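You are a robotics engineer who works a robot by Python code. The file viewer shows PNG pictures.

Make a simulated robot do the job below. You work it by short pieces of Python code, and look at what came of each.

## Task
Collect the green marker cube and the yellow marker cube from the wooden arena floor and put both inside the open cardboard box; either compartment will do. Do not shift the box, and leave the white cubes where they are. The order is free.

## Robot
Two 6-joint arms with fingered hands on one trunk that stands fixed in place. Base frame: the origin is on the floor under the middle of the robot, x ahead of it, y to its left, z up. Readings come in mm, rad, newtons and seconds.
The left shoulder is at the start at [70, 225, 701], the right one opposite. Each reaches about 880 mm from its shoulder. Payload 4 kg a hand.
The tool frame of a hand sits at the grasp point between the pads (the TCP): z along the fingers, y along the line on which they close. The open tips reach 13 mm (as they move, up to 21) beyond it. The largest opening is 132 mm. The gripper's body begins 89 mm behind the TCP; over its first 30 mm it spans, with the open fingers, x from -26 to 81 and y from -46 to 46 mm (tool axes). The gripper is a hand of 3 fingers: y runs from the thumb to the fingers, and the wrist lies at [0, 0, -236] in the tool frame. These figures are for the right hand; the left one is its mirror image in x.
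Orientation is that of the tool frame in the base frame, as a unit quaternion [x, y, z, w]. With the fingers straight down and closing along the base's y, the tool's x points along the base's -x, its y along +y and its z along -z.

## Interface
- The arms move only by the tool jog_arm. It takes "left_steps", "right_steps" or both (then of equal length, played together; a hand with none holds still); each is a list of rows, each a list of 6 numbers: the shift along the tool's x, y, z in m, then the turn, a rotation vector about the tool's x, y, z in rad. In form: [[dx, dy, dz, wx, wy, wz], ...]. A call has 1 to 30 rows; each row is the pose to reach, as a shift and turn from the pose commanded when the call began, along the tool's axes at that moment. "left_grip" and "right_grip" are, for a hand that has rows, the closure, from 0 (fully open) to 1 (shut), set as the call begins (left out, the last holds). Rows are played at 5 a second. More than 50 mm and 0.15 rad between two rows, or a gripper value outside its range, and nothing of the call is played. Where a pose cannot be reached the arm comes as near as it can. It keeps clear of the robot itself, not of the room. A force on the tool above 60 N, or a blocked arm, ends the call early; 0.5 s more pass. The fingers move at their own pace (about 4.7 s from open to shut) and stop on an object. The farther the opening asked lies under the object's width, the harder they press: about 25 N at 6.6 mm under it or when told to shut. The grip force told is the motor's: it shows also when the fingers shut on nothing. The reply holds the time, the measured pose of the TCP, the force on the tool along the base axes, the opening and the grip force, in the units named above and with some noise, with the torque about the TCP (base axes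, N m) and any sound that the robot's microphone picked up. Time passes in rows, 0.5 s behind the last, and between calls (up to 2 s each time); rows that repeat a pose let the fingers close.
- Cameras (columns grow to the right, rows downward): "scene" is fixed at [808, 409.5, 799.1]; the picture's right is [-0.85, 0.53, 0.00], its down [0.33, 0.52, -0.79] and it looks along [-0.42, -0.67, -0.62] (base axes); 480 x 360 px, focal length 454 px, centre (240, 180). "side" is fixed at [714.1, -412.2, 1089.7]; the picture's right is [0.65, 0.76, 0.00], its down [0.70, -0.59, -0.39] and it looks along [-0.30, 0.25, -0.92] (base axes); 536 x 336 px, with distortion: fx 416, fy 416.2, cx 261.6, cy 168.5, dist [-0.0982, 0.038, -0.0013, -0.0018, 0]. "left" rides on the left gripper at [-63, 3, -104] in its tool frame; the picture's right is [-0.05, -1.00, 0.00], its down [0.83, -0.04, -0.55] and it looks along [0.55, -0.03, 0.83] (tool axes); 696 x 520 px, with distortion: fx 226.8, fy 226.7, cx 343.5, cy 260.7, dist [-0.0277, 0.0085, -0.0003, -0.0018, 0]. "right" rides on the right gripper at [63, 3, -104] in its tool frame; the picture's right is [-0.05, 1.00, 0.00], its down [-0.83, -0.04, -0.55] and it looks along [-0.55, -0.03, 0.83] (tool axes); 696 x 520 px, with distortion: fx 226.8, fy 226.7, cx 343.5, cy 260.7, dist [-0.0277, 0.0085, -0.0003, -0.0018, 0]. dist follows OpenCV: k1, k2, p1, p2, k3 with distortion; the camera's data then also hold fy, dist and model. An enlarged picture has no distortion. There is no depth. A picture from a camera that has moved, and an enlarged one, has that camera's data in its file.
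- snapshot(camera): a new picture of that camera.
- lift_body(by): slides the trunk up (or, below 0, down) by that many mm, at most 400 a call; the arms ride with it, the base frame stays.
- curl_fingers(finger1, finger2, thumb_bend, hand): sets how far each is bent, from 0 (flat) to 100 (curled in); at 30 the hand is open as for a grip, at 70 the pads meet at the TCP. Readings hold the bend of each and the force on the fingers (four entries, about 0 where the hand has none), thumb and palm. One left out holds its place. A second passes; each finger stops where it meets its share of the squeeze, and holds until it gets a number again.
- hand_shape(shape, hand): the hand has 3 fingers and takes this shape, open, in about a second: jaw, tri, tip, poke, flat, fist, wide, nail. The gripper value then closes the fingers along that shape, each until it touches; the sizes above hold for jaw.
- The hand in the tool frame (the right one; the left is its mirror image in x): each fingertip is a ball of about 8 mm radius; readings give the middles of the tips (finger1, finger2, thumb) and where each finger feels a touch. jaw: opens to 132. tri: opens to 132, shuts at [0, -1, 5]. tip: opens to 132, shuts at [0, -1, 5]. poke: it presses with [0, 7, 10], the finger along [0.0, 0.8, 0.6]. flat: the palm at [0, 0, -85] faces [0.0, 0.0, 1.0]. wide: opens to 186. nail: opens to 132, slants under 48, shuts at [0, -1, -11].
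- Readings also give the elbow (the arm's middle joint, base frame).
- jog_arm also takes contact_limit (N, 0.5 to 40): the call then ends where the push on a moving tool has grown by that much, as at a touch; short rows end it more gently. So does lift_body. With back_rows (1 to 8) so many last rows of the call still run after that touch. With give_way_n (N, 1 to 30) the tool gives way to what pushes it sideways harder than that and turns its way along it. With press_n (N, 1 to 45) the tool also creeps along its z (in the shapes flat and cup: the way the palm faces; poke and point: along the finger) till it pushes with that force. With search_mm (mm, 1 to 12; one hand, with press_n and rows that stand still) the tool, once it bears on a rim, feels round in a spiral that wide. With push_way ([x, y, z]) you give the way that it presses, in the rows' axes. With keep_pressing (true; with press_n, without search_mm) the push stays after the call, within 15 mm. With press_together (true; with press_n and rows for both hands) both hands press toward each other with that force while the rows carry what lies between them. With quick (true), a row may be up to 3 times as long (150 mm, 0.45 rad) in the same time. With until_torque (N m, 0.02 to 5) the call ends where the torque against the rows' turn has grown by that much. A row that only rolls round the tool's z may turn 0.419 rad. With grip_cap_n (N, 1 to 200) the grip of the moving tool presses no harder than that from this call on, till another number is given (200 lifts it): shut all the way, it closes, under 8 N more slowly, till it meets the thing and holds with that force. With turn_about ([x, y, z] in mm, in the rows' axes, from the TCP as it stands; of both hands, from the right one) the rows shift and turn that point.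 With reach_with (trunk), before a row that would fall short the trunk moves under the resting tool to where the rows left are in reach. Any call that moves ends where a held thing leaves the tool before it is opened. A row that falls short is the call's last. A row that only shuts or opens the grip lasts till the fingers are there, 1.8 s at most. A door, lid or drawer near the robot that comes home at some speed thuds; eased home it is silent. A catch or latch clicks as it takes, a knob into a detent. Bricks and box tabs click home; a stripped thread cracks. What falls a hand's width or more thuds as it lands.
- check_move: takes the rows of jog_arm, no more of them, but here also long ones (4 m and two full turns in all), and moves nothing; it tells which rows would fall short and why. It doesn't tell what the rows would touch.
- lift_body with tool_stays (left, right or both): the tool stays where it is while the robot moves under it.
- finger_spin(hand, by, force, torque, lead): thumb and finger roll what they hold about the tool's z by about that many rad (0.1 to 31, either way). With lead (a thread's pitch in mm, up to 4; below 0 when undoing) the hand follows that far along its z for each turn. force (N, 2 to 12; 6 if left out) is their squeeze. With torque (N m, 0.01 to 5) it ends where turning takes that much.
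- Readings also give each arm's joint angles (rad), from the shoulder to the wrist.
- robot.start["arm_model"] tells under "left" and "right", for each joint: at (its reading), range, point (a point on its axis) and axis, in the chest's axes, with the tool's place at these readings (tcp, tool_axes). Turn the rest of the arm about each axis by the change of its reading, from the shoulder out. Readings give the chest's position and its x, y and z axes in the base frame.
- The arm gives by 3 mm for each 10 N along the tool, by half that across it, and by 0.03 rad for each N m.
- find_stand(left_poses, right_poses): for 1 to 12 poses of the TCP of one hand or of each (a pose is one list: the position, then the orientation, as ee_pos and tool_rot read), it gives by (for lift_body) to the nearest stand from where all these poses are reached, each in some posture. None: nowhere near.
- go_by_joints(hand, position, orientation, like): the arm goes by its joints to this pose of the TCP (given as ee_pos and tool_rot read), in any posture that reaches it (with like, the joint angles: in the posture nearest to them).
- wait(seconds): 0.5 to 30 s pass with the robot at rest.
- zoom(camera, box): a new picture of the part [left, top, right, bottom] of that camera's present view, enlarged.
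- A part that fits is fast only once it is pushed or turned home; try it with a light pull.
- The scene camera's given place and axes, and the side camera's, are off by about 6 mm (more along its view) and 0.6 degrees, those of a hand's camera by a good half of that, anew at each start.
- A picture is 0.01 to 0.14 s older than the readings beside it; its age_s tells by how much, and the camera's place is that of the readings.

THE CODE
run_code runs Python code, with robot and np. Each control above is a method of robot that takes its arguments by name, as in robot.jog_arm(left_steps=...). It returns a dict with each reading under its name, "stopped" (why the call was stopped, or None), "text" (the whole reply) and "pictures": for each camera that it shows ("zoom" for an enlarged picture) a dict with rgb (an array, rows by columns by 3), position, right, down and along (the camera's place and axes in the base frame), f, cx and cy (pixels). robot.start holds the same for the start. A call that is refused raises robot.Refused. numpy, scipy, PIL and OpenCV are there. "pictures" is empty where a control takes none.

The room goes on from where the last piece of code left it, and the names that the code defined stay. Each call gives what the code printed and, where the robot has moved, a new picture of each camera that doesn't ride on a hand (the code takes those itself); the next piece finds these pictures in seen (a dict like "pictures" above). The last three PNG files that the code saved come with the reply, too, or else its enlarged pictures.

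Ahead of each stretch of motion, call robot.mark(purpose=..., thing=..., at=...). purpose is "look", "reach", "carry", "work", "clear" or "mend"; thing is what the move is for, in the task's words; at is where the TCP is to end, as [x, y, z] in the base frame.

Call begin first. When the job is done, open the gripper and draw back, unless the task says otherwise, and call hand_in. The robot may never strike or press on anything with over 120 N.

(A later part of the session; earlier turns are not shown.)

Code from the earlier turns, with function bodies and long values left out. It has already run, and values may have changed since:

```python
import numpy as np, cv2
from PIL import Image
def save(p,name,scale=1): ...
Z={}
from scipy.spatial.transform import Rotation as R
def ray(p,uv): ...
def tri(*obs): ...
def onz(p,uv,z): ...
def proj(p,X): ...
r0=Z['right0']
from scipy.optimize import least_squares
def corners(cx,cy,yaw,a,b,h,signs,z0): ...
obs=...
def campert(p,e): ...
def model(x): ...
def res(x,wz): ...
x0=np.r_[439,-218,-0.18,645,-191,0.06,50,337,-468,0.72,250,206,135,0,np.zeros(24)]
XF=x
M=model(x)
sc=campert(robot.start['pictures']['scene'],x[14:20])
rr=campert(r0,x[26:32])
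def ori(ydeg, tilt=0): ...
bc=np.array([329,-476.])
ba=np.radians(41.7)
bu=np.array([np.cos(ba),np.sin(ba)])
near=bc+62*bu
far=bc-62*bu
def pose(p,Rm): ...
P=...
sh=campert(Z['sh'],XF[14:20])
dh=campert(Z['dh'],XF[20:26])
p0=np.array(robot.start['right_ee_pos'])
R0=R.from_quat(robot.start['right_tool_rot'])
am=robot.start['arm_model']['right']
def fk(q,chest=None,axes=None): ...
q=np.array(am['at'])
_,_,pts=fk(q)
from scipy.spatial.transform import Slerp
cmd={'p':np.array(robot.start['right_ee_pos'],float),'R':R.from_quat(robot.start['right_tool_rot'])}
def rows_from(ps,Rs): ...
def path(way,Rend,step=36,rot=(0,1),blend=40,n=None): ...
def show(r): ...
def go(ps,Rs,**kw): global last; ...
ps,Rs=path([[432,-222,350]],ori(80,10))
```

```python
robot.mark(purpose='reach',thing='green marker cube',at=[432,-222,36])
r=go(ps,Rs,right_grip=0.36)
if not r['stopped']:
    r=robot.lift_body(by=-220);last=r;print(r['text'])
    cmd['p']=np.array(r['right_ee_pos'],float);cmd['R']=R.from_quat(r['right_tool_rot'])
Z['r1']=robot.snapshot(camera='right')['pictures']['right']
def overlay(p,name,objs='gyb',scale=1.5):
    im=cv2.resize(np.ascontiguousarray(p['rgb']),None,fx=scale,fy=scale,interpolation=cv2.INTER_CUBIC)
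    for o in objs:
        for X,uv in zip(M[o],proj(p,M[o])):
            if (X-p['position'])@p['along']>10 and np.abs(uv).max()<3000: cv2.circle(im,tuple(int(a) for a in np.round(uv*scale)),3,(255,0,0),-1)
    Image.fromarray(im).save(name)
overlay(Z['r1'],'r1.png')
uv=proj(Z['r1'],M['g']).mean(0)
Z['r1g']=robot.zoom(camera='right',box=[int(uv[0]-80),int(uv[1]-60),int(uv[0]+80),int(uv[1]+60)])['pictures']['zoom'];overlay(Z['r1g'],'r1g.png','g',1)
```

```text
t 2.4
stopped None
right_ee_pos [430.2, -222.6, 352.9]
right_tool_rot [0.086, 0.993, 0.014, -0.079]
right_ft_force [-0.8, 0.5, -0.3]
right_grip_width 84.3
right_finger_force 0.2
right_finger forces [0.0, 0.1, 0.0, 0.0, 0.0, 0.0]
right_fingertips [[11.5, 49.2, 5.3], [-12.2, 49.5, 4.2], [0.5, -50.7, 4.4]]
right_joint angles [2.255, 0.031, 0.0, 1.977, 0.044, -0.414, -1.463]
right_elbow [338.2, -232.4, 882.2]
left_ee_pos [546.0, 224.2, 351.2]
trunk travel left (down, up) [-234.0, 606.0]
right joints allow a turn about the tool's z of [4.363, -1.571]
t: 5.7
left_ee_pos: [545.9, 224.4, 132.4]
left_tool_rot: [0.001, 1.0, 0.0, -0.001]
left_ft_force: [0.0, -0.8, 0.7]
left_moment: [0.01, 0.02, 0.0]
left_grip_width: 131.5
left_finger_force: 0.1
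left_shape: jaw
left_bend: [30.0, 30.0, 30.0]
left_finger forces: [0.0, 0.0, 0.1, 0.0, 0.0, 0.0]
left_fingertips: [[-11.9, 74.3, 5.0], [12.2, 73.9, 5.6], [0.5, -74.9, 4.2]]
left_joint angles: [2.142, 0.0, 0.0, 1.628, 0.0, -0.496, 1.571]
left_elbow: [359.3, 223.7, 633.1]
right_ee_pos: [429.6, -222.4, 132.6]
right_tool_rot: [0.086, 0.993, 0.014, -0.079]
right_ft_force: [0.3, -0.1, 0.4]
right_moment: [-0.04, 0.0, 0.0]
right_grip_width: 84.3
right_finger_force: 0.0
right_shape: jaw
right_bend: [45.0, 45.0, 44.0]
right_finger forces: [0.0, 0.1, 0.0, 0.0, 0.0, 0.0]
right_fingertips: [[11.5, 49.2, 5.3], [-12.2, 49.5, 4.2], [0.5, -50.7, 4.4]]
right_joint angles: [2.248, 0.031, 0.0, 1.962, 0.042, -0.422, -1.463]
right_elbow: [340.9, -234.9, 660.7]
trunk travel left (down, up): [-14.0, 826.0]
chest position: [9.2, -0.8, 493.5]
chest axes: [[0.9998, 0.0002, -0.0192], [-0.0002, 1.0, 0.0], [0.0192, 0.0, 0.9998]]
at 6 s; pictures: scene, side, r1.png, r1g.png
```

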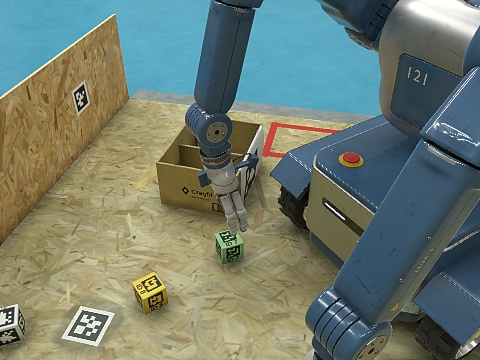

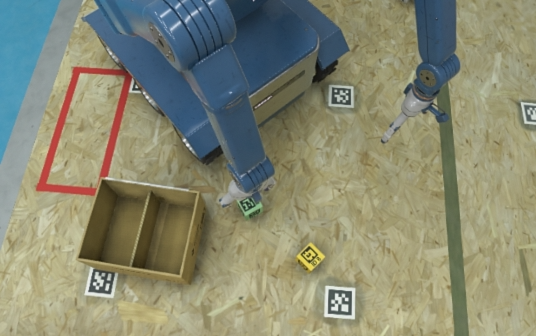

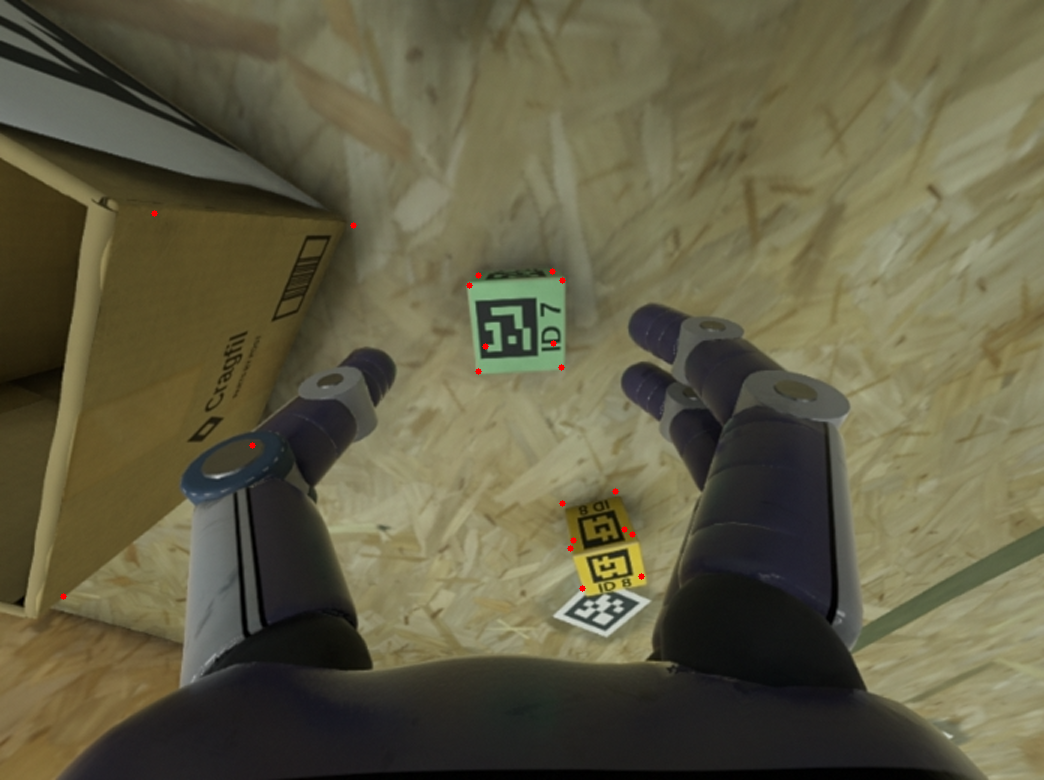

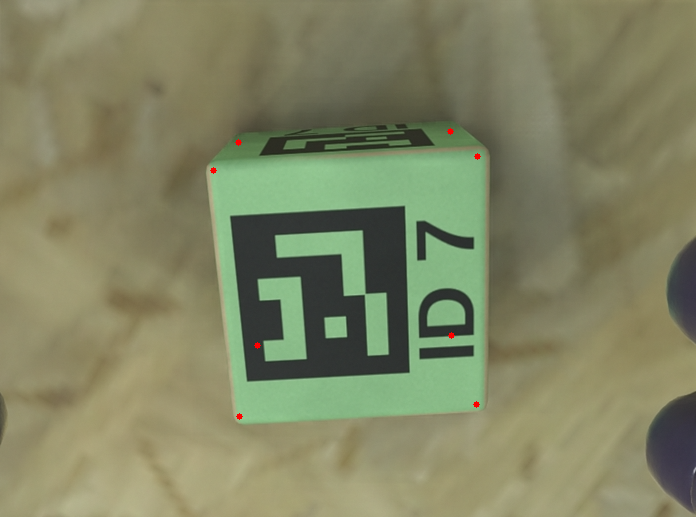

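```python
obs+= [('r1g',2,'g',{0:(234,424),1:(205,164),2:(491,146),3:(488,411),5:(233,133),6:(461,120)}),
('r1',2,'b',{2:(118/1.5,201/1.5),6:(345/1.5,223/1.5),3:(38/1.5,619/1.5)}),
('r1',2,'y',{0:(587/1.5,597/1.5),1:(573/1.5,556/1.5),2:(638/1.5,541/1.5),3:(647/1.5,584/1.5)})]
def campert(p,e):
    # errors in the camera's own axes
    q=dict(p);A=np.stack([p['right'],p['down'],p['along']],1);Rm=R.from_rotvec(A@e[3:]).as_matrix()
    q['position']=np.array(p['position'])+A@e[:3]
    for k in ['right','down','along']:q[k]=Rm@np.array(p[k])
    return q
for wz in [5,0.001]:
    s=least_squares(res,x0,args=(wz,),x_scale='jac');x=s.x
    print(s.cost,'\n green',x[:2],np.degrees(x[2]),'yellow',x[3:5],np.degrees(x[5]),'size',x[6],'\n box',x[7:9],np.degrees(x[9]),x[10:13],'floor',x[13]);print(x[14:].reshape(4,6))
XF=x;M=model(x)
pc=campert(Z['r1'],x[26:32])
tips=cmd['p']+cmd['R'].apply(np.array(last['right_fingertips']))
print(proj(pc,tips)*1.5,proj(Z['r1'],tips)*1.5)
Z['db2']=robot.zoom(camera='side',box=[60,170,250,290])['pictures']['zoom'];overlay(campert(Z['db2'],x[20:26]),'db2.png','b',2)
Z['s2']=robot.zoom(camera='scene',box=[170,175,300,272])['pictures']['zoom'];M['t']=tips;overlay(campert(Z['s2'],x[14:20]),'s2.png','gt',2)
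overlay(pc,'r1.png','gybt')
```

```text
39.16995132983626 
 green [ 432.488 -221.257] -9.740946561740765 yellow [ 640.352 -192.454] 3.8370123248762815 size 50.89742904260501 
 box [ 330.948 -473.554] 41.80921113236378 [250.49  207.304 135.107] floor 0.08809928899627832
[[ 5.874  4.262  4.366  0.     0.001 -0.006]
 [-2.589 -0.541  1.372 -0.005 -0.002 -0.006]
 [ 1.757 -1.526 10.201  0.001 -0.004 -0.001]
 [ 0.082 -2.705  5.644  0.004 -0.004 -0.   ]]
24.15446351342879 
 green [ 433.799 -220.269] -9.931022087447479 yellow [ 639.719 -192.01 ] 3.7778051020808583 size 50.31558751142854 
 box [ 332.405 -470.582] 41.68988586642705 [249.033 205.565 133.048] floor 13.62597440358374
[[ 4.495 -0.488  5.947  0.003  0.002 -0.004]
 [-1.801 -2.437 -1.303 -0.003 -0.002 -0.005]
 [ 2.931  3.805  2.113 -0.002 -0.002  0.002]
 [ 2.356  0.625  0.749  0.004 -0.     0.004]]
[[652.861 323.517]
 [644.195 382.636]
 [376.896 365.799]] [[657.874 336.552]
 [648.731 393.527]
 [386.073 376.784]]
at 6 s; pictures: db2.png, s2.png, r1.png
```

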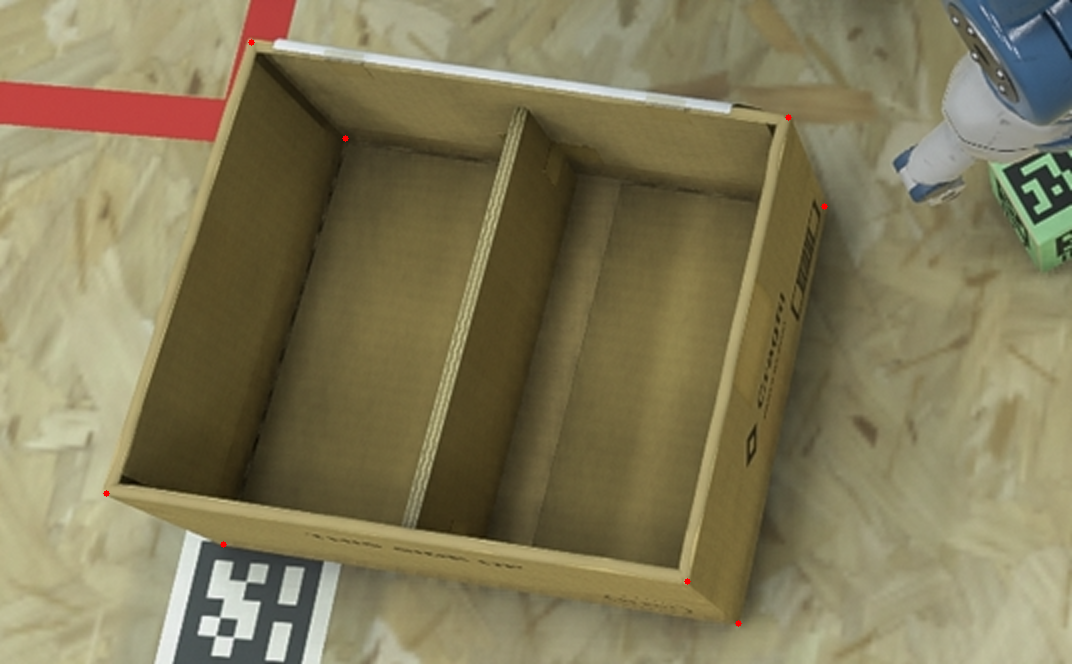

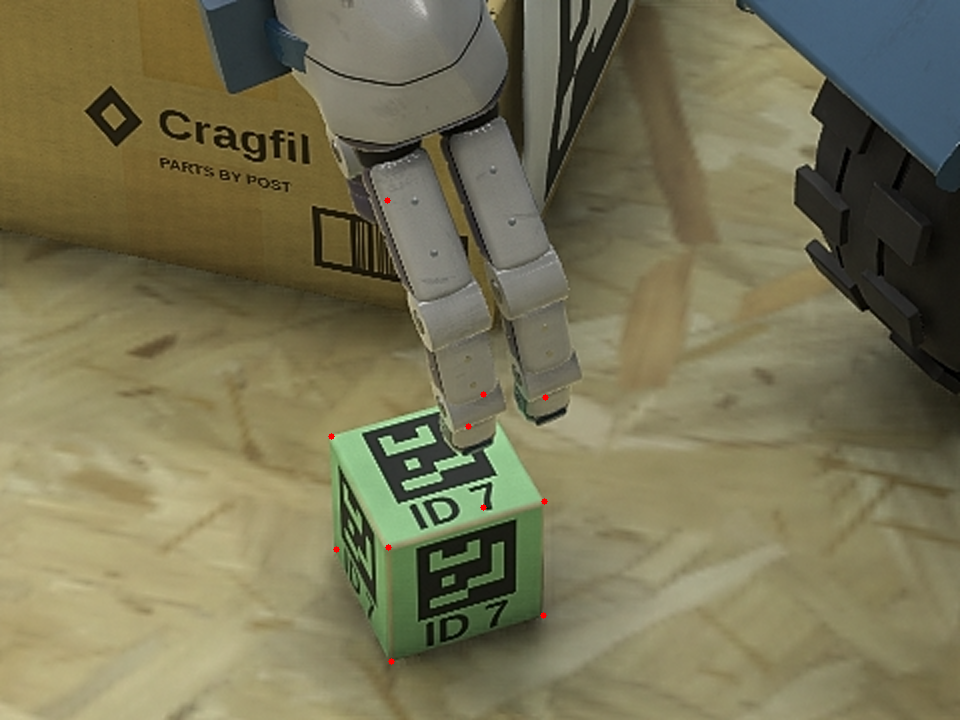

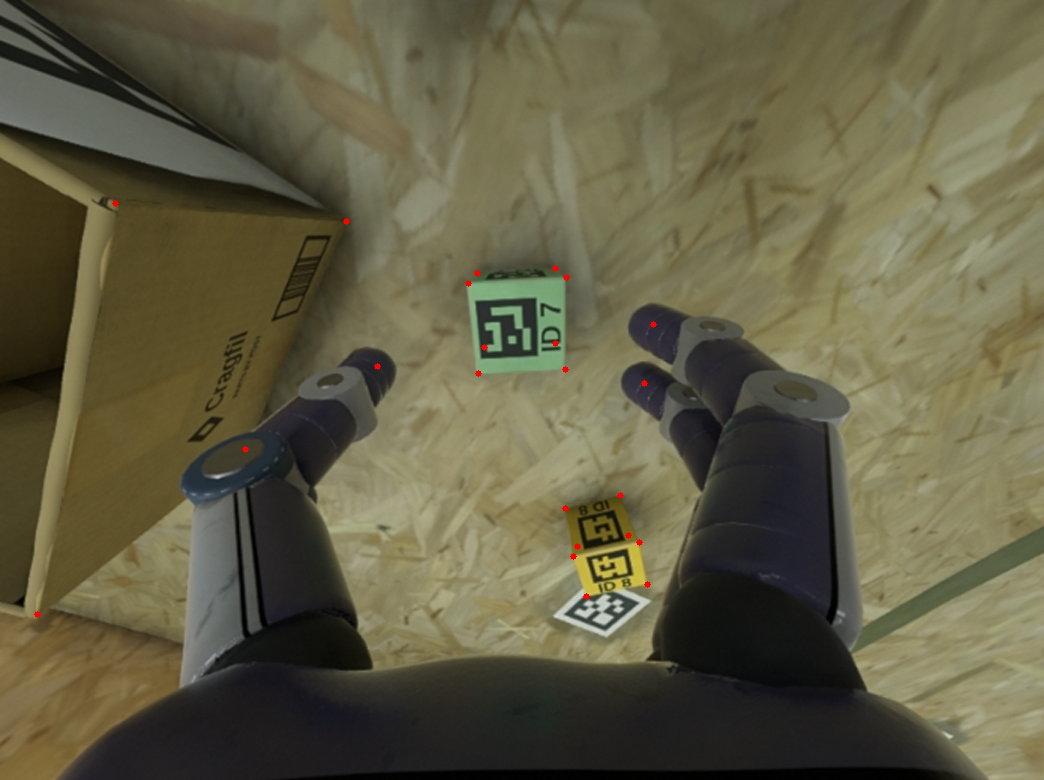

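```python
d2=campert(Z['db2'],XF[20:26]);rr=campert(r0,XF[26:32])
print('div',tri((campert(Z['sb'],XF[14:20]),(147,134)),(rr,(249,180))),tri((d2,(521/2,109/2)),(rr,(342,57))))
bc=XF[7:9];ba=XF[9];bu=np.array([np.cos(ba),np.sin(ba)]);bv=np.array([-bu[1],bu[0]])
def boxuv(X):return np.array([(X[:2]-bc)@bu,(X[:2]-bc)@bv,X[2]])
for z in [115,120,125]:print(z,boxuv(onz(d2,(521/2,109/2),z)),boxuv(onz(d2,(410/2,525/2),z)))
g=[433.5,-220,47]
robot.mark(purpose='reach',thing='green marker cube',at=g)
ps,Rs=path([g],ori(80.1,10),step=26)
chk=robot.check_move(right_steps=rows_from(ps,Rs))['text'];print(chk)
if 'every row is in reach' in chk:
    r=go(ps,Rs)
    if not r['stopped'] and np.linalg.norm(np.array(r['right_ee_pos'])-g)<6:
        r=go([cmd['p']],[cmd['R']],right_grip=0.72,grip_cap_n=18)
p=robot.snapshot(camera='right')['pictures']['right'];save(p,'r2.png',1.5)
p=robot.zoom(camera='scene',box=[170,175,300,272])['pictures']['zoom'];save(p,'s3.png',2)
```

```text
div (array([ 394.319, -544.785,  119.073]), [np.float64(1.3166058448793547), np.float64(1.3166058448794562)]) (array([ 267.031, -401.343,  125.078]), [np.float64(1.0131285575454847), np.float64(1.013128557545299)])
115 [ -5.45   99.098 115.   ] [ -5.301 -93.365 115.   ]
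120 [ -3.774  97.522 120.   ] [ -3.627 -93.956 120.   ]
125 [ -2.099  95.946 125.   ] [ -1.952 -94.547 125.   ]
every row is in reach
right fingertips at the last pose, as now bent (base frame): [[429.0, -169.0, 44.0], [453.0, -173.0, 40.0], [424.0, -270.0, 42.0]]
t 7.4
stopped None
right_ee_pos [434.3, -220.6, 46.5]
right_tool_rot [0.085, 0.993, 0.006, -0.086]
right_ft_force [0.1, -0.5, -0.4]
right_grip_width 84.3
right_finger_force 0.1
right_finger forces [0.0, 0.1, 0.0, 0.1, 0.1, 0.0]
right_fingertips [[11.5, 49.2, 5.3], [-12.2, 49.5, 4.2], [0.5, -50.7, 4.4]]
right_joint angles [1.984, 0.007, 0.0, 1.791, 0.068, -0.346, -1.47]
right_elbow [377.3, -229.1, 585.2]
left_ee_pos [545.9, 224.4, 132.0]
trunk travel left (down, up) [-14.0, 826.0]
right joints allow a turn about the tool's z of [4.363, -1.571]
t 8.8
stopped None
right_ee_pos [434.3, -220.7, 46.2]
right_tool_rot [0.085, 0.993, 0.007, -0.085]
right_ft_force [0.2, -0.2, 0.5]
right_grip_width 46.8
right_finger_force 17.6
right_finger forces [8.7, 8.3, 0.0, 0.0, 17.0, 0.1]
right_fingertips [[12.0, 29.0, 5.1], [-12.6, 29.1, 4.7], [0.3, -34.4, 4.2]]
right_joint angles [1.984, 0.007, 0.0, 1.791, 0.068, -0.346, -1.47]
right_elbow [377.3, -224.3, 585.2]
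left_ee_pos [545.9, 224.4, 131.9]
trunk travel left (down, up) [-14.0, 826.0]
left_mean force [-0.23, -0.11, -0.25]
right_mean force [-0.08, -0.03, 0.16]
right_touch [[11.8, 24.0, 4.8], [-11.7, 23.6, 5.1], [0.0, -28.6, 3.7]]
right joints allow a turn about the tool's z of [4.363, -1.571]
at 9 s; pictures: scene, side, r2.png, s3.png
```

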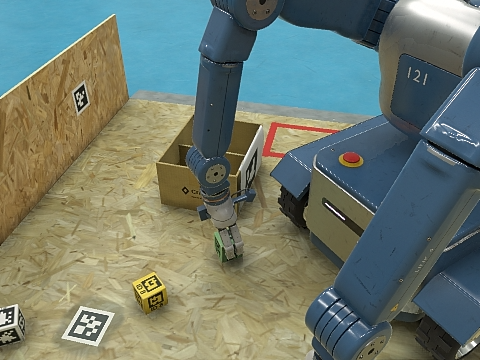

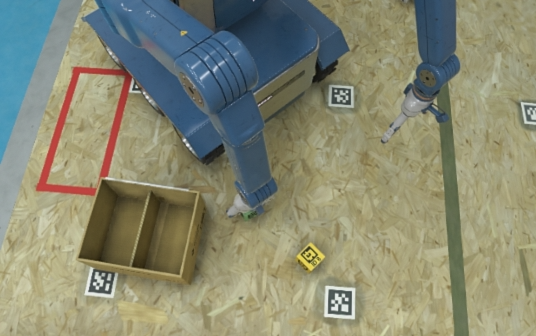

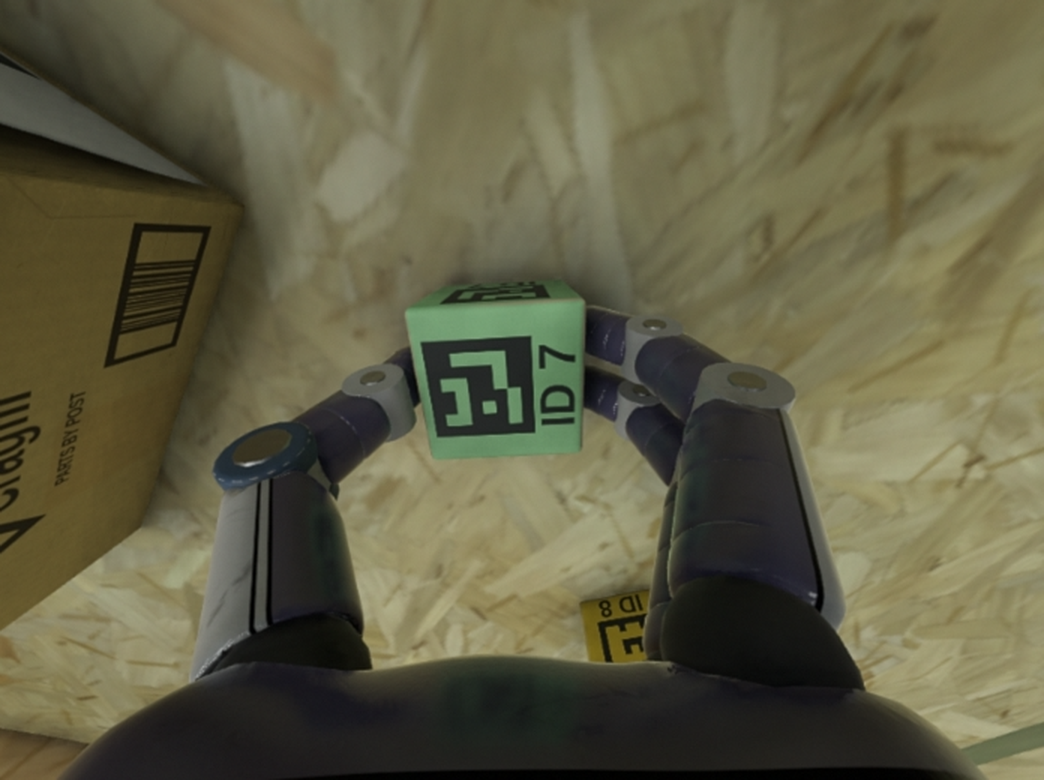

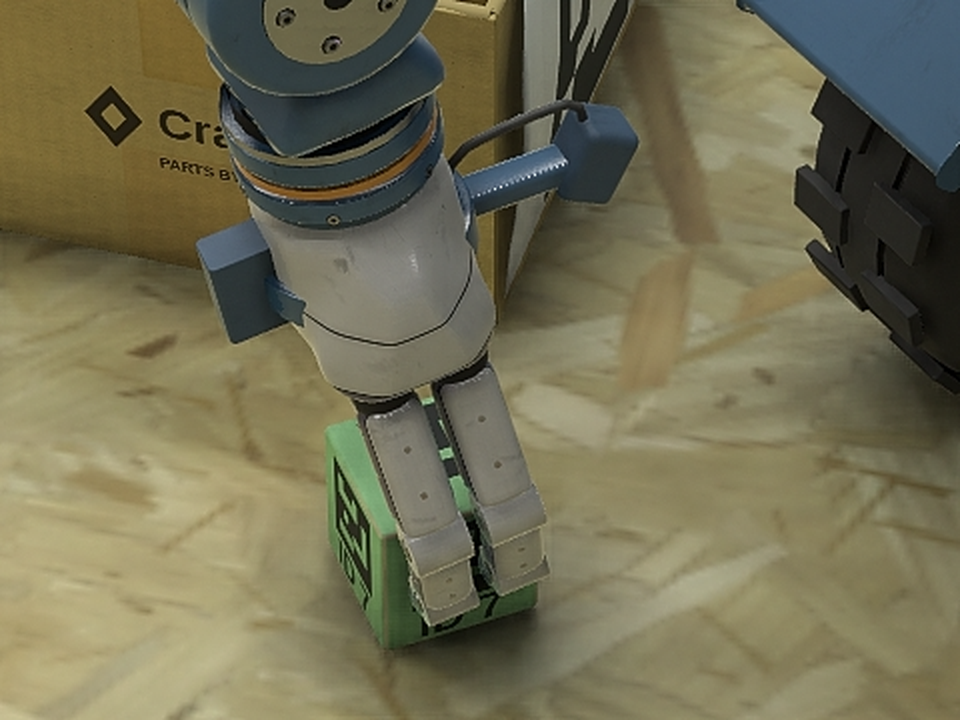

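```python
far=bc-60*bu;near=bc+60*bu;yb=np.degrees(ba)+90
cmd['p']=np.array(last['right_ee_pos'],float);cmd['R']=R.from_quat(last['right_tool_rot'])
robot.mark(purpose='carry',thing='green marker cube',at=[float(far[0]),float(far[1]),51])
ps,Rs=path([[430,-226,218],[*far,218],[*far,190]],ori(yb,10),step=42,rot=(0.1,0.92),blend=80)
chk=robot.check_move(right_steps=rows_from(ps+[np.r_[far,120],np.r_[far,46]],Rs+[Rs[-1]]*2))['text'];print(len(ps),chk)
if 'every row is in reach' in chk:
    r=go(ps,Rs)
    print(boxuv(np.array(r['right_ee_pos'])),(R.from_quat(r['right_tool_rot'])*cmd['R'].inv()).as_rotvec(degrees=True))
    Z['r3']=robot.snapshot(camera='right')['pictures']['right'];overlay(campert(Z['r3'],XF[26:32]),'r3.png','b')
    p=robot.zoom(camera='scene',box=[130,70,290,220])['pictures']['zoom'];overlay(campert(p,XF[14:20]),'s4.png','b',2)
    p=robot.zoom(camera='side',box=[60,170,250,290])['pictures']['zoom'];overlay(campert(p,XF[20:26]),'d4.png','b',2)
```

```text
15 right hand would fall short: row 11, 12, 13, 14, 15, 16, 17 (row 11: joint 1 at its end (1 is at the shoulder); short by 41.0 mm and 0.087 rad; the last pose is in reach with the trunk moved by 50.0 mm; with reach_with the robot looks for a place from which the rows are in reach)
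right fingertips at the last pose, as now bent (base frame): [[257.0, -496.0, 44.0], [274.0, -481.0, 40.0], [307.0, -535.0, 43.0]]
at 9 s; pictures: scene, side
```

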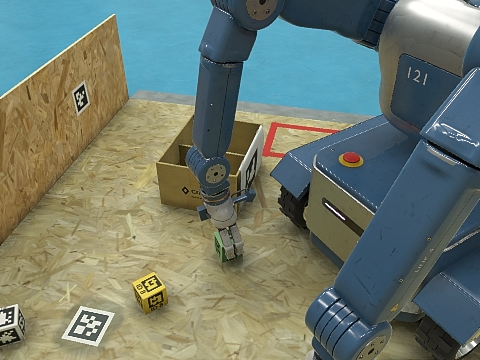

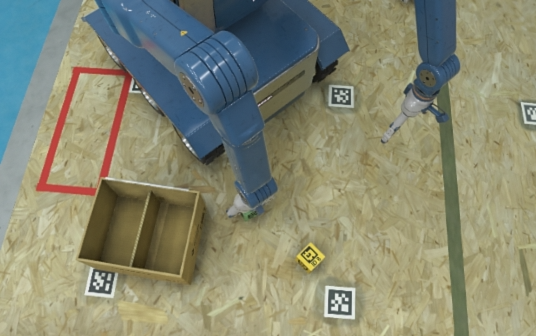

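```python
idx=[0,1,3,4,5,6]
def ik(p,Rm,q0,chest,axes):
    A=np.array(axes).T
    pc=A.T@(np.array(p)-chest);Rc=A.T@Rm.as_matrix()
    def f(y):
        q=np.zeros(7);q[idx]=y;t,Rt,_=fk(q)
        return np.r_[(t-pc)/200,R.from_matrix(Rt@Rc.T).as_rotvec()]
    s=least_squares(f,np.array(q0)[idx]);q=np.zeros(7);q[idx]=s.x
    return q,np.linalg.norm(s.fun),(A@fk(q)[2].T).T+chest
def sim(ps,Rs,dz,q=None,verbose=False):
    q=np.array(last['right_joint angles']) if q is None else q;ch=np.array(last['chest position'])+[0,0,dz];Q=[];E=[]
    for p,r in zip(ps,Rs):
        q,e,pts=ik(p,r,q,ch,last['chest axes']);Q.append(q);E.append(e)
        if verbose:print(np.round(p),q,round(e,4),np.round(pts[3]))
    Q=np.array(Q);print(dz,'min',Q.min(0),'max',Q.max(0),'err',round(max(E),4));return Q
print(np.array(am['range']).T)
ex=[np.r_[far,120],np.r_[far,46]]
for dz in [0,50,80,100,120,140,170]:sim(ps[3:]+ex,Rs[3:]+[Rs[-1]]*2,dz)
print('near')
pn=[[640,-192,200],[550,-290,210],[450,-380,210],np.r_[near,205],np.r_[near,120],np.r_[near,46]];Rn=[ori(a,-4) for a in [94,105,120,yb,yb,yb]]
for dz in [0,50,80,100,120,140,170]:sim(pn,Rn,dz)
sim(ps[3:]+ex,Rs[3:]+[Rs[-1]]*2,140,verbose=True)
print('yellow')
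for t in [0,-4,-8]:
    for dz in [0,20,40,60]:sim([[640,-192,47]],[ori(93.8,t)],dz)
```

```text
[[-1.152 -0.401  0.     0.035 -2.862 -2.007 -3.002]
 [ 2.967  2.566  0.     2.513  2.862  2.007  3.002]]
0 min [ 2.254  0.008  0.     1.886 -1.869 -1.775 -1.911] max [ 3.026  1.571  0.     2.181  0.02  -0.52  -1.42 ] err 0.2645
50 min [ 2.111  0.007  0.     1.816 -2.122 -1.602 -2.018] max [ 2.867  1.925  0.     2.151  0.026 -0.442 -1.374] err 0.2218
80 min [ 1.884  0.007  0.     1.738 -1.876 -1.491 -1.894] max [ 2.774  1.571  0.     2.121  0.03  -0.405 -1.347] err 0.1878
100 min [ 1.965  0.007  0.     1.681 -2.333 -1.417 -2.178] max [ 2.753  2.196  0.     2.096  0.033 -0.385 -1.331] err 0.1607
120 min [ 1.906  0.006  0.     1.62  -2.397 -1.388 -2.23 ] max [ 2.79   2.272  0.     2.069  0.036 -0.368 -1.315] err 0.13
140 min [ 1.847  0.006  0.     1.554 -2.454 -1.374 -2.279] max [ 2.825  2.338  0.     2.036  0.038 -0.355 -1.3  ] err 0.0957
170 min [ 1.756  0.006  0.     1.446 -2.528 -1.389 -2.347] max [ 2.878  2.425  0.     1.98   0.042 -0.329 -1.284] err 0.037
near
0 min [ 2.087 -0.07   0.     1.209 -1.728 -1.452 -1.832] max [ 3.01   1.571  0.     2.039  0.049 -0.48  -1.611] err 0.0871
50 min [ 1.963 -0.068  0.     1.168 -1.678 -1.286 -1.836] max [ 2.853  1.571  0.     2.026  0.041 -0.23  -1.606] err 0.0552
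80 min [ 1.831 -0.067  0.     1.128 -1.721 -1.177 -1.852] max [ 2.759  1.571  0.     2.015  0.034 -0.118 -1.602] err 0.0242
100 min [ 1.747 -0.066  0.     1.095 -1.712 -1.036 -2.069] max [ 2.654  1.503  0.     2.004  0.03  -0.059 -1.599] err 0.0
120 min [ 1.667 -0.064  0.     1.055 -1.611 -0.764 -3.223] max [ 2.452  1.278  0.     1.974  0.246 -0.036 -1.596] err 0.0
140 min [ 1.588 -0.063  0.     1.01  -2.122 -0.669 -1.902] max [ 2.32   1.156  0.     1.94   0.019  0.068 -0.81 ] err 0.0
170 min [ 1.473 -0.06   0.     0.926 -1.507 -0.664 -4.099] max [ 2.152  1.017  0.     1.882  1.233 -0.069 -1.588] err 0.0
[ 432. -224.  142.] [ 1.847  0.006  0.     1.662  0.038 -0.355 -1.516] 0.0 [ 384. -228.  682.]
[ 427. -233.  182.] [ 1.968  0.025  0.     1.767 -0.034 -0.372 -1.55 ] 0.0 [ 375. -234.  720.]
[ 414. -259.  210.] [ 2.063  0.113  0.     1.867 -0.239 -0.372 -1.529] 0.0 [ 362. -262.  748.]
[ 396. -295.  218.] [ 2.109  0.258  0.     1.937 -0.581 -0.374 -1.426] 0.0 [ 349. -308.  757.]
[ 377. -331.  218.] [ 2.138  0.429  0.     1.983 -0.945 -0.416 -1.323] 0.0 [ 330. -360.  755.]
[ 359. -368.  218.] [ 2.179  0.628  0.     2.015 -1.248 -0.513 -1.3  ] 0.0 [ 297. -415.  747.]
[ 340. -405.  218.] [ 2.245  0.867  0.     2.034 -1.476 -0.666 -1.378] 0.0 [ 248. -472.  730.]
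[ 322. -442.  218.] [ 2.372  1.188  0.     2.036 -1.672 -0.909 -1.543] 0.0 [ 171. -525.  689.]
[ 304. -478.  216.] [ 2.577  1.571  0.     1.99  -1.861 -1.262 -1.777] 0.0429 [  91. -548.  607.]
[ 290. -505.  211.] [ 2.548  1.571  0.     1.915 -1.847 -1.253 -1.866] 0.0957 [  91. -548.  606.]
[ 288. -510.  196.] [ 2.505  1.571  0.     1.892 -1.857 -1.196 -1.877] 0.0801 [  90. -548.  605.]
[ 288. -510.  190.] [ 2.487  1.571  0.     1.889 -1.864 -1.169 -1.875] 0.0676 [  90. -548.  605.]
[ 288. -510.  120.] [ 2.675  2.031  0.     1.776 -2.201 -1.354 -2.075] 0.0 [  28. -515.  482.]
[ 288. -510.   46.] [ 2.825  2.338  0.     1.554 -2.454 -1.374 -2.279] 0.0 [  25. -458.  401.]
140 min [ 1.847  0.006  0.     1.554 -2.454 -1.374 -2.279] max [ 2.825  2.338  0.     2.036  0.038 -0.355 -1.3  ] err 0.0957
yellow
0 min [ 1.654 -0.06   0.     0.841  0.007 -0.813 -1.581] max [ 1.654 -0.06   0.     0.841  0.007 -0.813 -1.581] err 0.0
20 min [ 1.589 -0.059  0.     0.771  0.001 -0.818 -1.579] max [ 1.589 -0.059  0.     0.771  0.001 -0.818 -1.579] err 0.0
40 min [ 1.516 -0.057  0.     0.684 -0.004 -0.832 -1.577] max [ 1.516 -0.057  0.     0.684 -0.004 -0.832 -1.577] err 0.0
60 min [ 1.43  -0.055  0.     0.571 -0.01  -0.859 -1.575] max [ 1.43  -0.055  0.     0.571 -0.01  -0.859 -1.575] err 0.0
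0 min [ 1.711 -0.062  0.     0.976  0.015 -0.665 -1.586] max [ 1.711 -0.062  0.     0.976  0.015 -0.665 -1.586] err 0.0
20 min [ 1.651 -0.06   0.     0.917  0.008 -0.664 -1.583] max [ 1.651 -0.06   0.     0.917  0.008 -0.664 -1.583] err 0.0
40 min [ 1.586 -0.059  0.     0.847  0.002 -0.668 -1.58 ] max [ 1.586 -0.059  0.     0.847  0.002 -0.668 -1.58 ] err 0.0
60 min [ 1.514 -0.057  0.     0.764 -0.004 -0.68  -1.577] max [ 1.514 -0.057  0.     0.764 -0.004 -0.68  -1.577] err 0.0
0 min [ 1.755 -0.063  0.     1.088  0.024 -0.526 -1.594] max [ 1.755 -0.063  0.     1.088  0.024 -0.526 -1.594] err 0.0
20 min [ 1.696 -0.062  0.     1.035  0.017 -0.521 -1.589] max [ 1.696 -0.062  0.     1.035  0.017 -0.521 -1.589] err 0.0
40 min [ 1.635 -0.06   0.     0.973  0.009 -0.521 -1.585] max [ 1.635 -0.06   0.     0.973  0.009 -0.521 -1.585] err 0.0
60 min [ 1.569 -0.058  0.     0.902  0.002 -0.527 -1.581] max [ 1.569 -0.058  0.     0.902  0.002 -0.527 -1.581] err 0.0
at 9 s; pictures: none, as the robot has not moved
```

```python
ch=np.array(last['chest position']);ax=last['chest axes']
for name,xy,Rm,q in [('far',far,ori(yb,10),[2.0,1.0,0,1.7,-1.8,-0.7,-1.5]),('near',near,ori(yb,-4),[2.2,1.0,0,1.9,-1.6,-0.6,-1.9]),('near0',near,ori(yb,0),[2.2,1.0,0,1.9,-1.6,-0.6,-1.9])]:
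    print(name)
    for h in ([10,0,-10,-20,-40,-60,-90,-120,-150,-170] if name=='far' else [100,80,60,40,20,0,-20,-40,-60,-80,-100]):
        q,e,pts=ik(np.r_[xy,h],Rm,q,ch,ax);print(h,q,round(e,4),np.round(pts[3]))
```

```text
far
10 [ 2.214  1.35   0.     1.85  -1.791 -0.804 -1.781] 0.0 [ 141. -540.  501.]
0 [ 2.117  1.249  0.     1.826 -1.747 -0.69  -1.744] 0.0 [ 169. -532.  510.]
-10 [ 2.039  1.174  0.     1.801 -1.713 -0.603 -1.716] 0.0 [ 191. -523.  512.]
-20 [ 1.97   1.111  0.     1.776 -1.685 -0.529 -1.693] 0.0 [ 209. -515.  511.]
-40 [ 1.85   1.008  0.     1.721 -1.632 -0.409 -1.659] 0.0 [ 240. -498.  501.]
-60 [ 1.744  0.922  0.     1.663 -1.572 -0.312 -1.644] 0.0 [ 263. -483.  487.]
-90 [ 1.601  0.816  0.     1.568 -1.43  -0.198 -1.686] 0.0 [ 288. -461.  459.]
-120 [ 1.468  0.728  0.     1.461 -1.103 -0.118 -1.923] 0.0 [ 302. -440.  428.]
-150 [ 1.342  0.653  0.     1.342 -0.383 -0.087 -2.558] 0.0 [ 309. -422.  395.]
-170 [ 1.259  0.609  0.     1.253  0.076 -0.103 -2.964] 0.0 [ 308. -410.  373.]
near
100 [ 2.582  1.415  0.     1.997 -1.67  -0.935 -1.803] 0.0 [ 118. -544.  509.]
80 [ 2.416  1.244  0.     1.966 -1.598 -0.72  -1.773] 0.0 [ 157. -531.  541.]
60 [ 2.29   1.13   0.     1.931 -1.554 -0.569 -1.751] 0.0 [ 189. -517.  551.]
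40 [ 2.178  1.038  0.     1.892 -1.516 -0.445 -1.732] 0.0 [ 218. -504.  552.]
20 [ 2.076  0.959  0.     1.85  -1.478 -0.339 -1.718] 0.0 [ 243. -490.  546.]
0 [ 1.981  0.888  0.     1.804 -1.432 -0.247 -1.715] 0.0 [ 265. -476.  536.]
-20 [ 1.891  0.825  0.     1.754 -1.362 -0.167 -1.738] 0.0 [ 283. -463.  523.]
-40 [ 1.805  0.767  0.     1.7   -1.215 -0.099 -1.839] 0.0 [ 299. -449.  508.]
-60 [ 1.723  0.714  0.     1.643 -0.725 -0.046 -2.283] 0.0 [ 311. -437.  490.]
-80 [ 1.643  0.667  0.     1.58   0.608 -0.042 -3.571] 0.0 [ 321. -425.  471.]
-100 [ 1.565  0.623  0.     1.514  1.095 -0.081 -4.014] 0.0 [ 328. -414.  451.]
near0
100 [ 2.446  1.169  0.     1.983 -1.545 -0.785 -1.749] 0.0 [ 170. -523.  560.]
80 [ 2.337  1.082  0.     1.952 -1.516 -0.66  -1.732] 0.0 [ 196. -511.  566.]
60 [ 2.235  1.005  0.     1.918 -1.488 -0.55  -1.716] 0.0 [ 221. -498.  566.]
40 [ 2.139  0.935  0.     1.879 -1.459 -0.451 -1.703] 0.0 [ 243. -485.  561.]
20 [ 2.048  0.871  0.     1.837 -1.425 -0.363 -1.695] 0.0 [ 264. -472.  552.]
0 [ 1.961  0.813  0.     1.791 -1.381 -0.285 -1.698] 0.0 [ 282. -460.  539.]
-20 [ 1.877  0.758  0.     1.742 -1.317 -0.216 -1.721] 0.0 [ 298. -447.  525.]
-40 [ 1.796  0.708  0.     1.688 -1.211 -0.156 -1.787] 0.0 [ 311. -435.  508.]
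-60 [ 1.718  0.662  0.     1.63  -1.01  -0.106 -1.947] 0.0 [ 322. -424.  490.]
-80 [ 1.641  0.619  0.     1.568 -0.597 -0.072 -2.321] 0.0 [ 330. -413.  471.]
-100 [ 1.565  0.579  0.     1.501  0.051 -0.065 -2.928] 0.0 [ 336. -402.  451.]
at 9 s; pictures: none, as the robot has not moved
```

```python
def sync(r):
    global last
    last=r;cmd['p']=np.array(r['right_ee_pos'],float);cmd['R']=R.from_quat(r['right_tool_rot'])
def look(tag):
    print('box uvz',boxuv(np.array(last['right_ee_pos'])))
    Z['r'+tag]=robot.snapshot(camera='right')['pictures']['right'];overlay(campert(Z['r'+tag],XF[26:32]),'r'+tag+'.png','b')
    p=robot.zoom(camera='scene',box=[130,70,290,220])['pictures']['zoom'];overlay(campert(p,XF[14:20]),'s'+tag+'.png','b',2)
    p=robot.zoom(camera='side',box=[60,170,250,290])['pictures']['zoom'];overlay(campert(p,XF[20:26]),'d'+tag+'.png','b',2)
robot.mark(purpose='carry',thing='green marker cube',at=[float(far[0]),float(far[1]),51])
r=robot.lift_body(by=210);sync(r);show(r)
if not r['stopped'] and r['right_finger_force']>8:
    ps,Rs=path([[*far,198]],ori(yb,10),step=40)
    chk=robot.check_move(right_steps=rows_from(ps,Rs))['text'];print(len(ps),chk)
    if 'every row is in reach' in chk:
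        r=go(ps,Rs)
        print((R.from_quat(r['right_tool_rot'])*cmd['R'].inv()).as_rotvec(degrees=True))
look('3')
```

```text
t 11.9
stopped None
right_ee_pos [433.1, -220.8, 256.6]
right_tool_rot [0.085, 0.993, 0.007, -0.086]
right_ft_force [-0.3, 0.5, -0.8]
right_grip_width 46.2
right_finger_force 17.5
right_finger forces [8.9, 9.0, 0.0, 0.0, 17.6, 0.0]
right_fingertips [[12.0, 29.0, 5.1], [-12.6, 29.1, 4.7], [0.3, -34.4, 4.2]]
right_joint angles [1.991, 0.009, 0.0, 1.808, 0.068, -0.335, -1.471]
right_elbow [373.8, -228.8, 795.5]
left_ee_pos [545.6, 225.0, 341.9]
trunk travel left (down, up) [-224.0, 616.0]
right_touch [[12.1, 24.6, 5.2], [-10.6, 24.0, 4.9], [0.1, -27.4, 3.5]]
11 every row is in reach
right fingertips at the last pose, as now bent (base frame): [[258.0, -497.0, 196.0], [276.0, -481.0, 192.0], [309.0, -536.0, 195.0]]
t 14.5
stopped stopped in row 11 (right hand): the held thing left the tool; the commanded pose is now the measured one
right_ee_pos [285.9, -509.4, 197.1]
right_tool_rot [-0.352, 0.932, -0.028, -0.081]
right_ft_force [-0.5, 0.0, 0.4]
right_grip_width 34.2
right_finger_force 0.1
right_finger forces [0.0, 0.0, 0.0, 0.1, 0.0, 0.0]
right_fingertips [[12.5, 23.4, 4.4], [-11.4, 23.6, 5.2], [-0.6, -25.1, 3.7]]
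right_joint angles [2.066, 1.257, 0.0, 1.824, -1.803, -0.632, -1.695]
right_elbow [171.1, -531.9, 710.1]
left_ee_pos [545.6, 225.1, 342.3]
trunk travel left (down, up) [-223.0, 617.0]
right joints allow a turn about the tool's z of [4.712, -1.222]
stopped in row 11 (right hand) the held thing left the tool; the commanded pose is now the measured one
[0. 0. 0.]
box uvz [-60.546   1.942 197.1  ]
at 14 s; pictures: scene, side, r3.png, s3.png, d3.png
```

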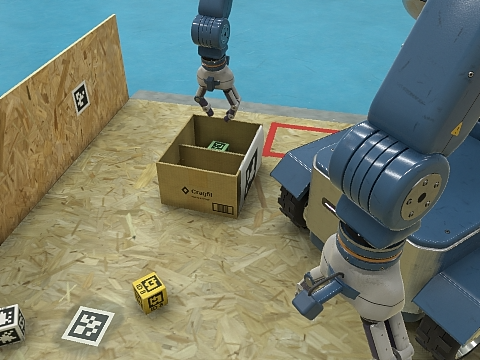

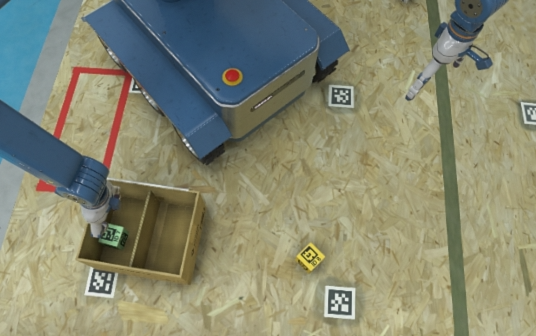

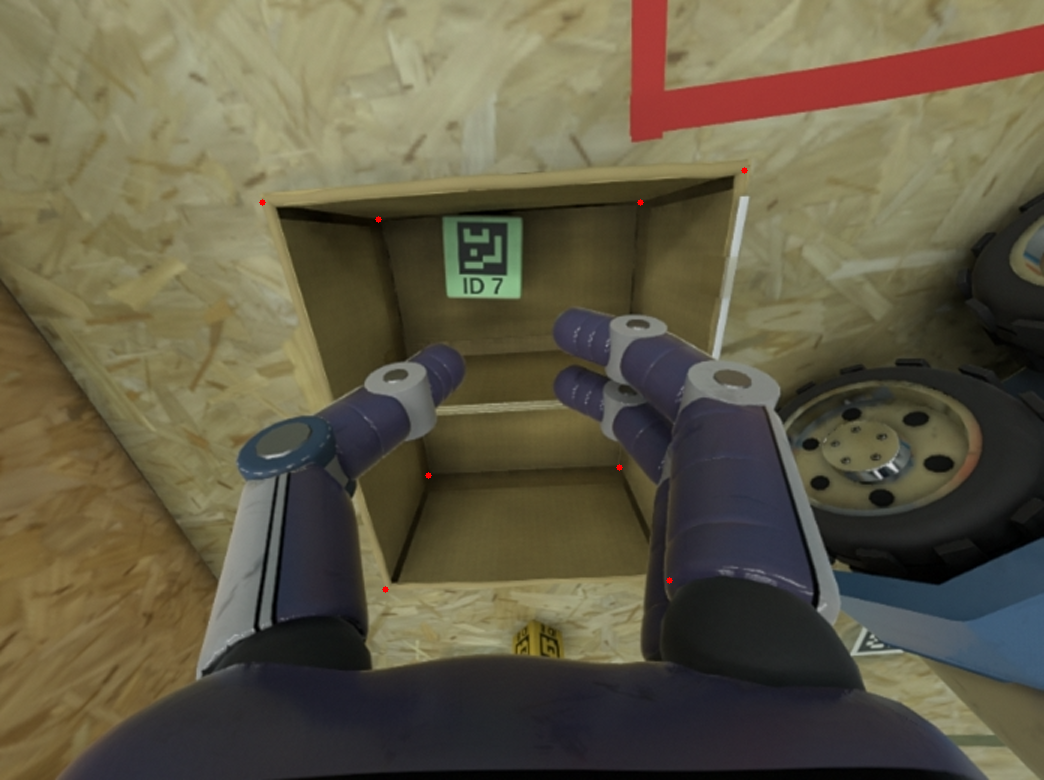

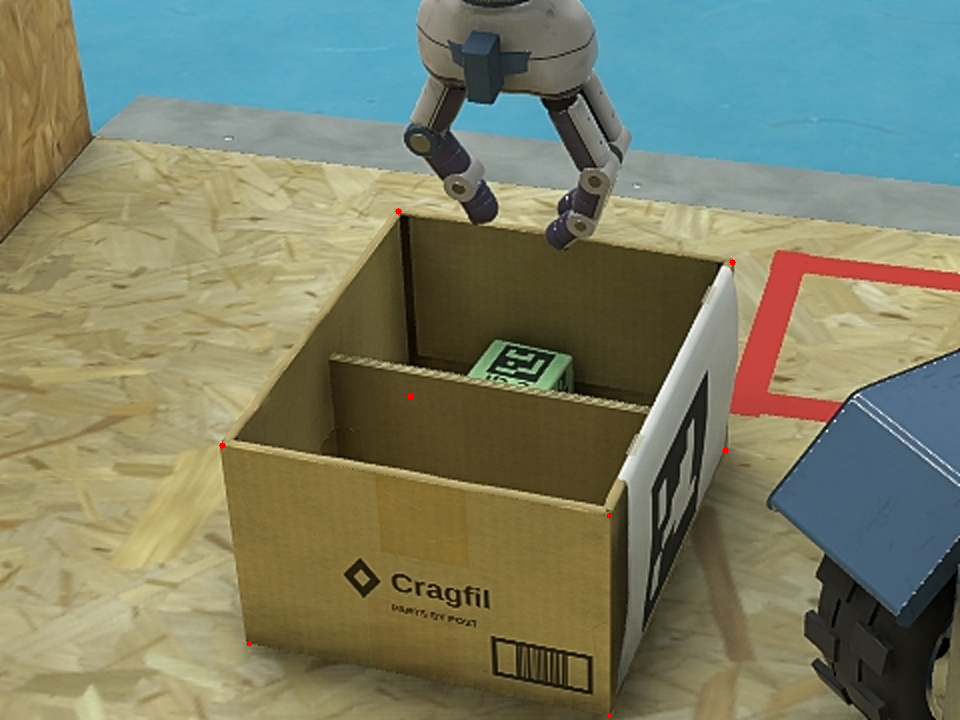

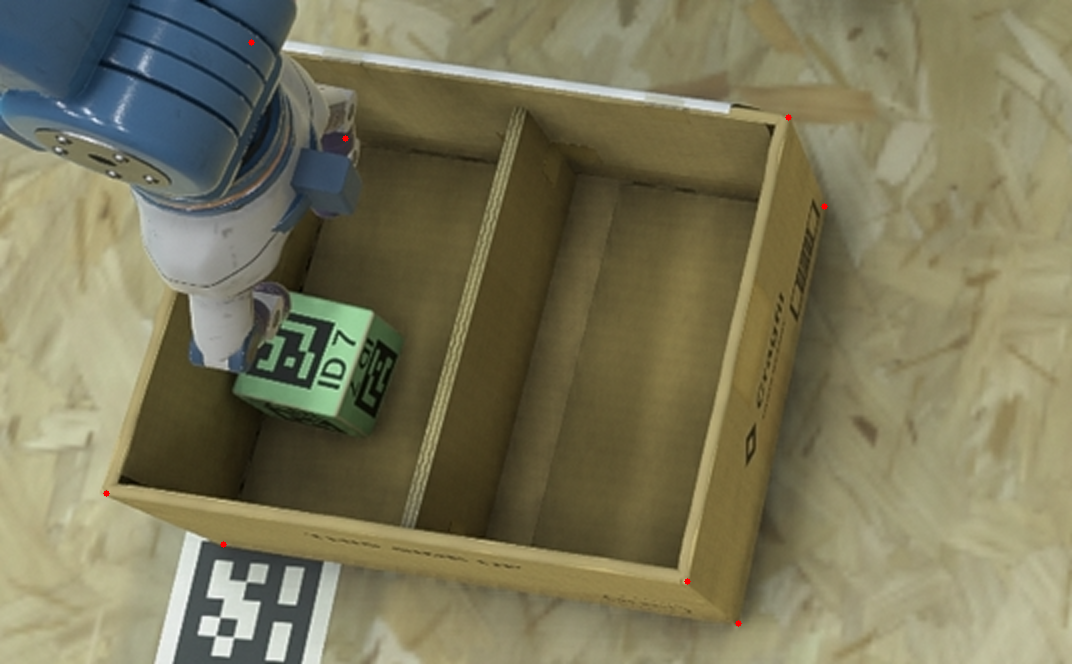

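```python
print(last['text'])
r3=campert(Z['r3'],XF[26:32])
for a,b in [((447,298),(337,419)),((521,298),(374,310))]:
    X,e=tri((r3,np.array(a)/1.5),(d2,np.array(b)/2));print('green top corner',boxuv(X),np.round(e,1))
for a in [(443,217),(523,217)]:print(boxuv(onz(r3,np.array(a)/1.5,67)))
for z in [118,122,126]:print('divider',boxuv(onz(r3,np.array((500,408))/1.5,z)))
print('near wall inner top',boxuv(onz(r3,np.array((520,579))/1.5,147)))
for t,z in [(0,250),(0,247),(-2,247),(-4,247)]:
    ps,Rs=path([[639.7,-193,z]],ori(93.8,t),step=42)
    print(t,z,len(ps),robot.check_move(right_steps=rows_from(ps,Rs))['text'])
ps,Rs=path([[639.7,-193,250]],ori(93.8,0),step=42)
Q=sim(ps,Rs,0,verbose=True)
```

```text
t: 14.5
left_ee_pos: [545.6, 225.1, 342.3]
left_tool_rot: [0.001, 1.0, 0.0, -0.001]
left_ft_force: [0.0, -0.1, 0.7]
left_moment: [0.03, 0.01, 0.03]
left_grip_width: 131.5
left_finger_force: 0.0
left_shape: jaw
left_bend: [30.0, 30.0, 30.0]
left_finger forces: [0.1, 0.0, 0.0, 0.1, 0.0, 0.1]
left_fingertips: [[-11.9, 74.3, 5.0], [12.2, 73.9, 5.6], [0.5, -74.9, 4.2]]
left_joint angles: [2.15, 0.0, 0.0, 1.648, 0.0, -0.485, 1.571]
left_elbow: [356.7, 226.3, 843.8]
right_ee_pos: [285.9, -509.4, 197.1]
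right_tool_rot: [-0.352, 0.932, -0.028, -0.081]
right_ft_force: [-0.5, 0.0, 0.4]
right_moment: [0.0, -0.02, -0.01]
right_grip_width: 34.2
right_finger_force: 0.1
right_shape: jaw
right_bend: [61.0, 60.0, 60.0]
right_finger forces: [0.0, 0.0, 0.0, 0.1, 0.0, 0.0]
right_fingertips: [[12.5, 23.4, 4.4], [-11.4, 23.6, 5.2], [-0.6, -25.1, 3.7]]
right_joint angles: [2.066, 1.257, 0.0, 1.824, -1.803, -0.632, -1.695]
right_elbow: [171.1, -531.9, 710.1]
right joints allow a turn about the tool's z of: [4.712, -1.222]
trunk travel left (down, up): [-223.0, 617.0]
chest position: [13.1, -1.2, 700.2]
chest axes: [[0.9998, 0.0001, -0.0189], [-0.0001, 1.0, 0.0001], [0.0189, -0.0001, 0.9998]]
stopped in row 11 (right hand): the held thing left the tool; the commanded pose is now the measured one
green top corner [-67.971 -45.444  65.592] [0.2 0.2]
green top corner [-65.037   6.886  66.247] [0.2 0.2]
[-119.217  -40.503   67.   ]
[-116.185   11.078   67.   ]
divider [ -5.082  -9.849 118.   ]
divider [ -7.092  -9.501 122.   ]
divider [ -9.102  -9.152 126.   ]
near wall inner top [117.174  -3.46  147.   ]
0 250 15 every row is in reach
right fingertips at the last pose, as now bent (base frame): [[625.0, -169.0, 247.0], [649.0, -168.0, 247.0], [640.0, -218.0, 248.0]]
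0 247 15 every row is in reach
right fingertips at the last pose, as now bent (base frame): [[625.0, -169.0, 244.0], [649.0, -168.0, 244.0], [640.0, -218.0, 245.0]]
-2 247 15 every row is in reach
right fingertips at the last pose, as now bent (base frame): [[625.0, -169.0, 244.0], [649.0, -168.0, 245.0], [641.0, -218.0, 245.0]]
-4 247 15 every row is in reach
right fingertips at the last pose, as now bent (base frame): [[625.0, -169.0, 243.0], [649.0, -168.0, 245.0], [641.0, -218.0, 245.0]]
[ 291. -505.  198.] [ 2.046  1.178  0.     1.816 -1.718 -0.608 -1.695] 0.0 [ 193. -524.  719.]
[ 304. -493.  200.] [ 2.017  1.089  0.     1.816 -1.661 -0.556 -1.642] 0.0 [ 218. -512.  727.]
[ 327. -473.  203.] [ 1.981  0.948  0.     1.81  -1.55  -0.482 -1.575] 0.0 [ 254. -488.  737.]
[ 357. -446.  208.] [ 1.951  0.79   0.     1.79  -1.378 -0.411 -1.543] 0.0 [ 292. -455.  746.]
[ 387. -419.  212.] [ 1.931  0.646  0.     1.758 -1.157 -0.361 -1.575] 0.0 [ 321. -420.  752.]
[ 418. -392.  217.] [ 1.915  0.516  0.     1.712 -0.896 -0.338 -1.659] 0.0 [ 344. -385.  756.]
[ 448. -364.  221.] [ 1.9    0.399  0.     1.653 -0.634 -0.344 -1.757] 0.0 [ 361. -351.  757.]
[ 479. -337.  226.] [ 1.883  0.296  0.     1.58  -0.41  -0.375 -1.827] 0.0 [ 373. -320.  756.]
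[ 509. -310.  230.] [ 1.863  0.205  0.     1.493 -0.243 -0.426 -1.85 ] 0.0 [ 381. -292.  752.]
[ 539. -283.  235.] [ 1.836  0.126  0.     1.39  -0.128 -0.49  -1.829] 0.0 [ 386. -267.  745.]
[ 570. -255.  240.] [ 1.801  0.058  0.     1.267 -0.055 -0.565 -1.776] 0.0 [ 390. -245.  734.]
[ 599. -229.  244.] [ 1.754  0.002  0.     1.123 -0.014 -0.649 -1.703] 0.0 [ 392. -227.  719.]
[ 622. -208.  247.] [ 1.706 -0.035  0.     0.989  0.003 -0.726 -1.636] 0.0 [ 393. -215.  703.]
[ 635. -197.  249.] [ 1.673 -0.054  0.     0.902  0.007 -0.773 -1.597] 0.0 [ 393. -209.  692.]
[ 640. -193.  250.] [ 1.659 -0.06   0.     0.867  0.007 -0.792 -1.582] 0.0 [ 393. -207.  688.]
0 min [ 1.659 -0.06   0.     0.867 -1.718 -0.792 -1.85 ] max [ 2.046  1.178  0.     1.816  0.007 -0.338 -1.543] err 0.0
at 14 s; pictures: scene, side
```

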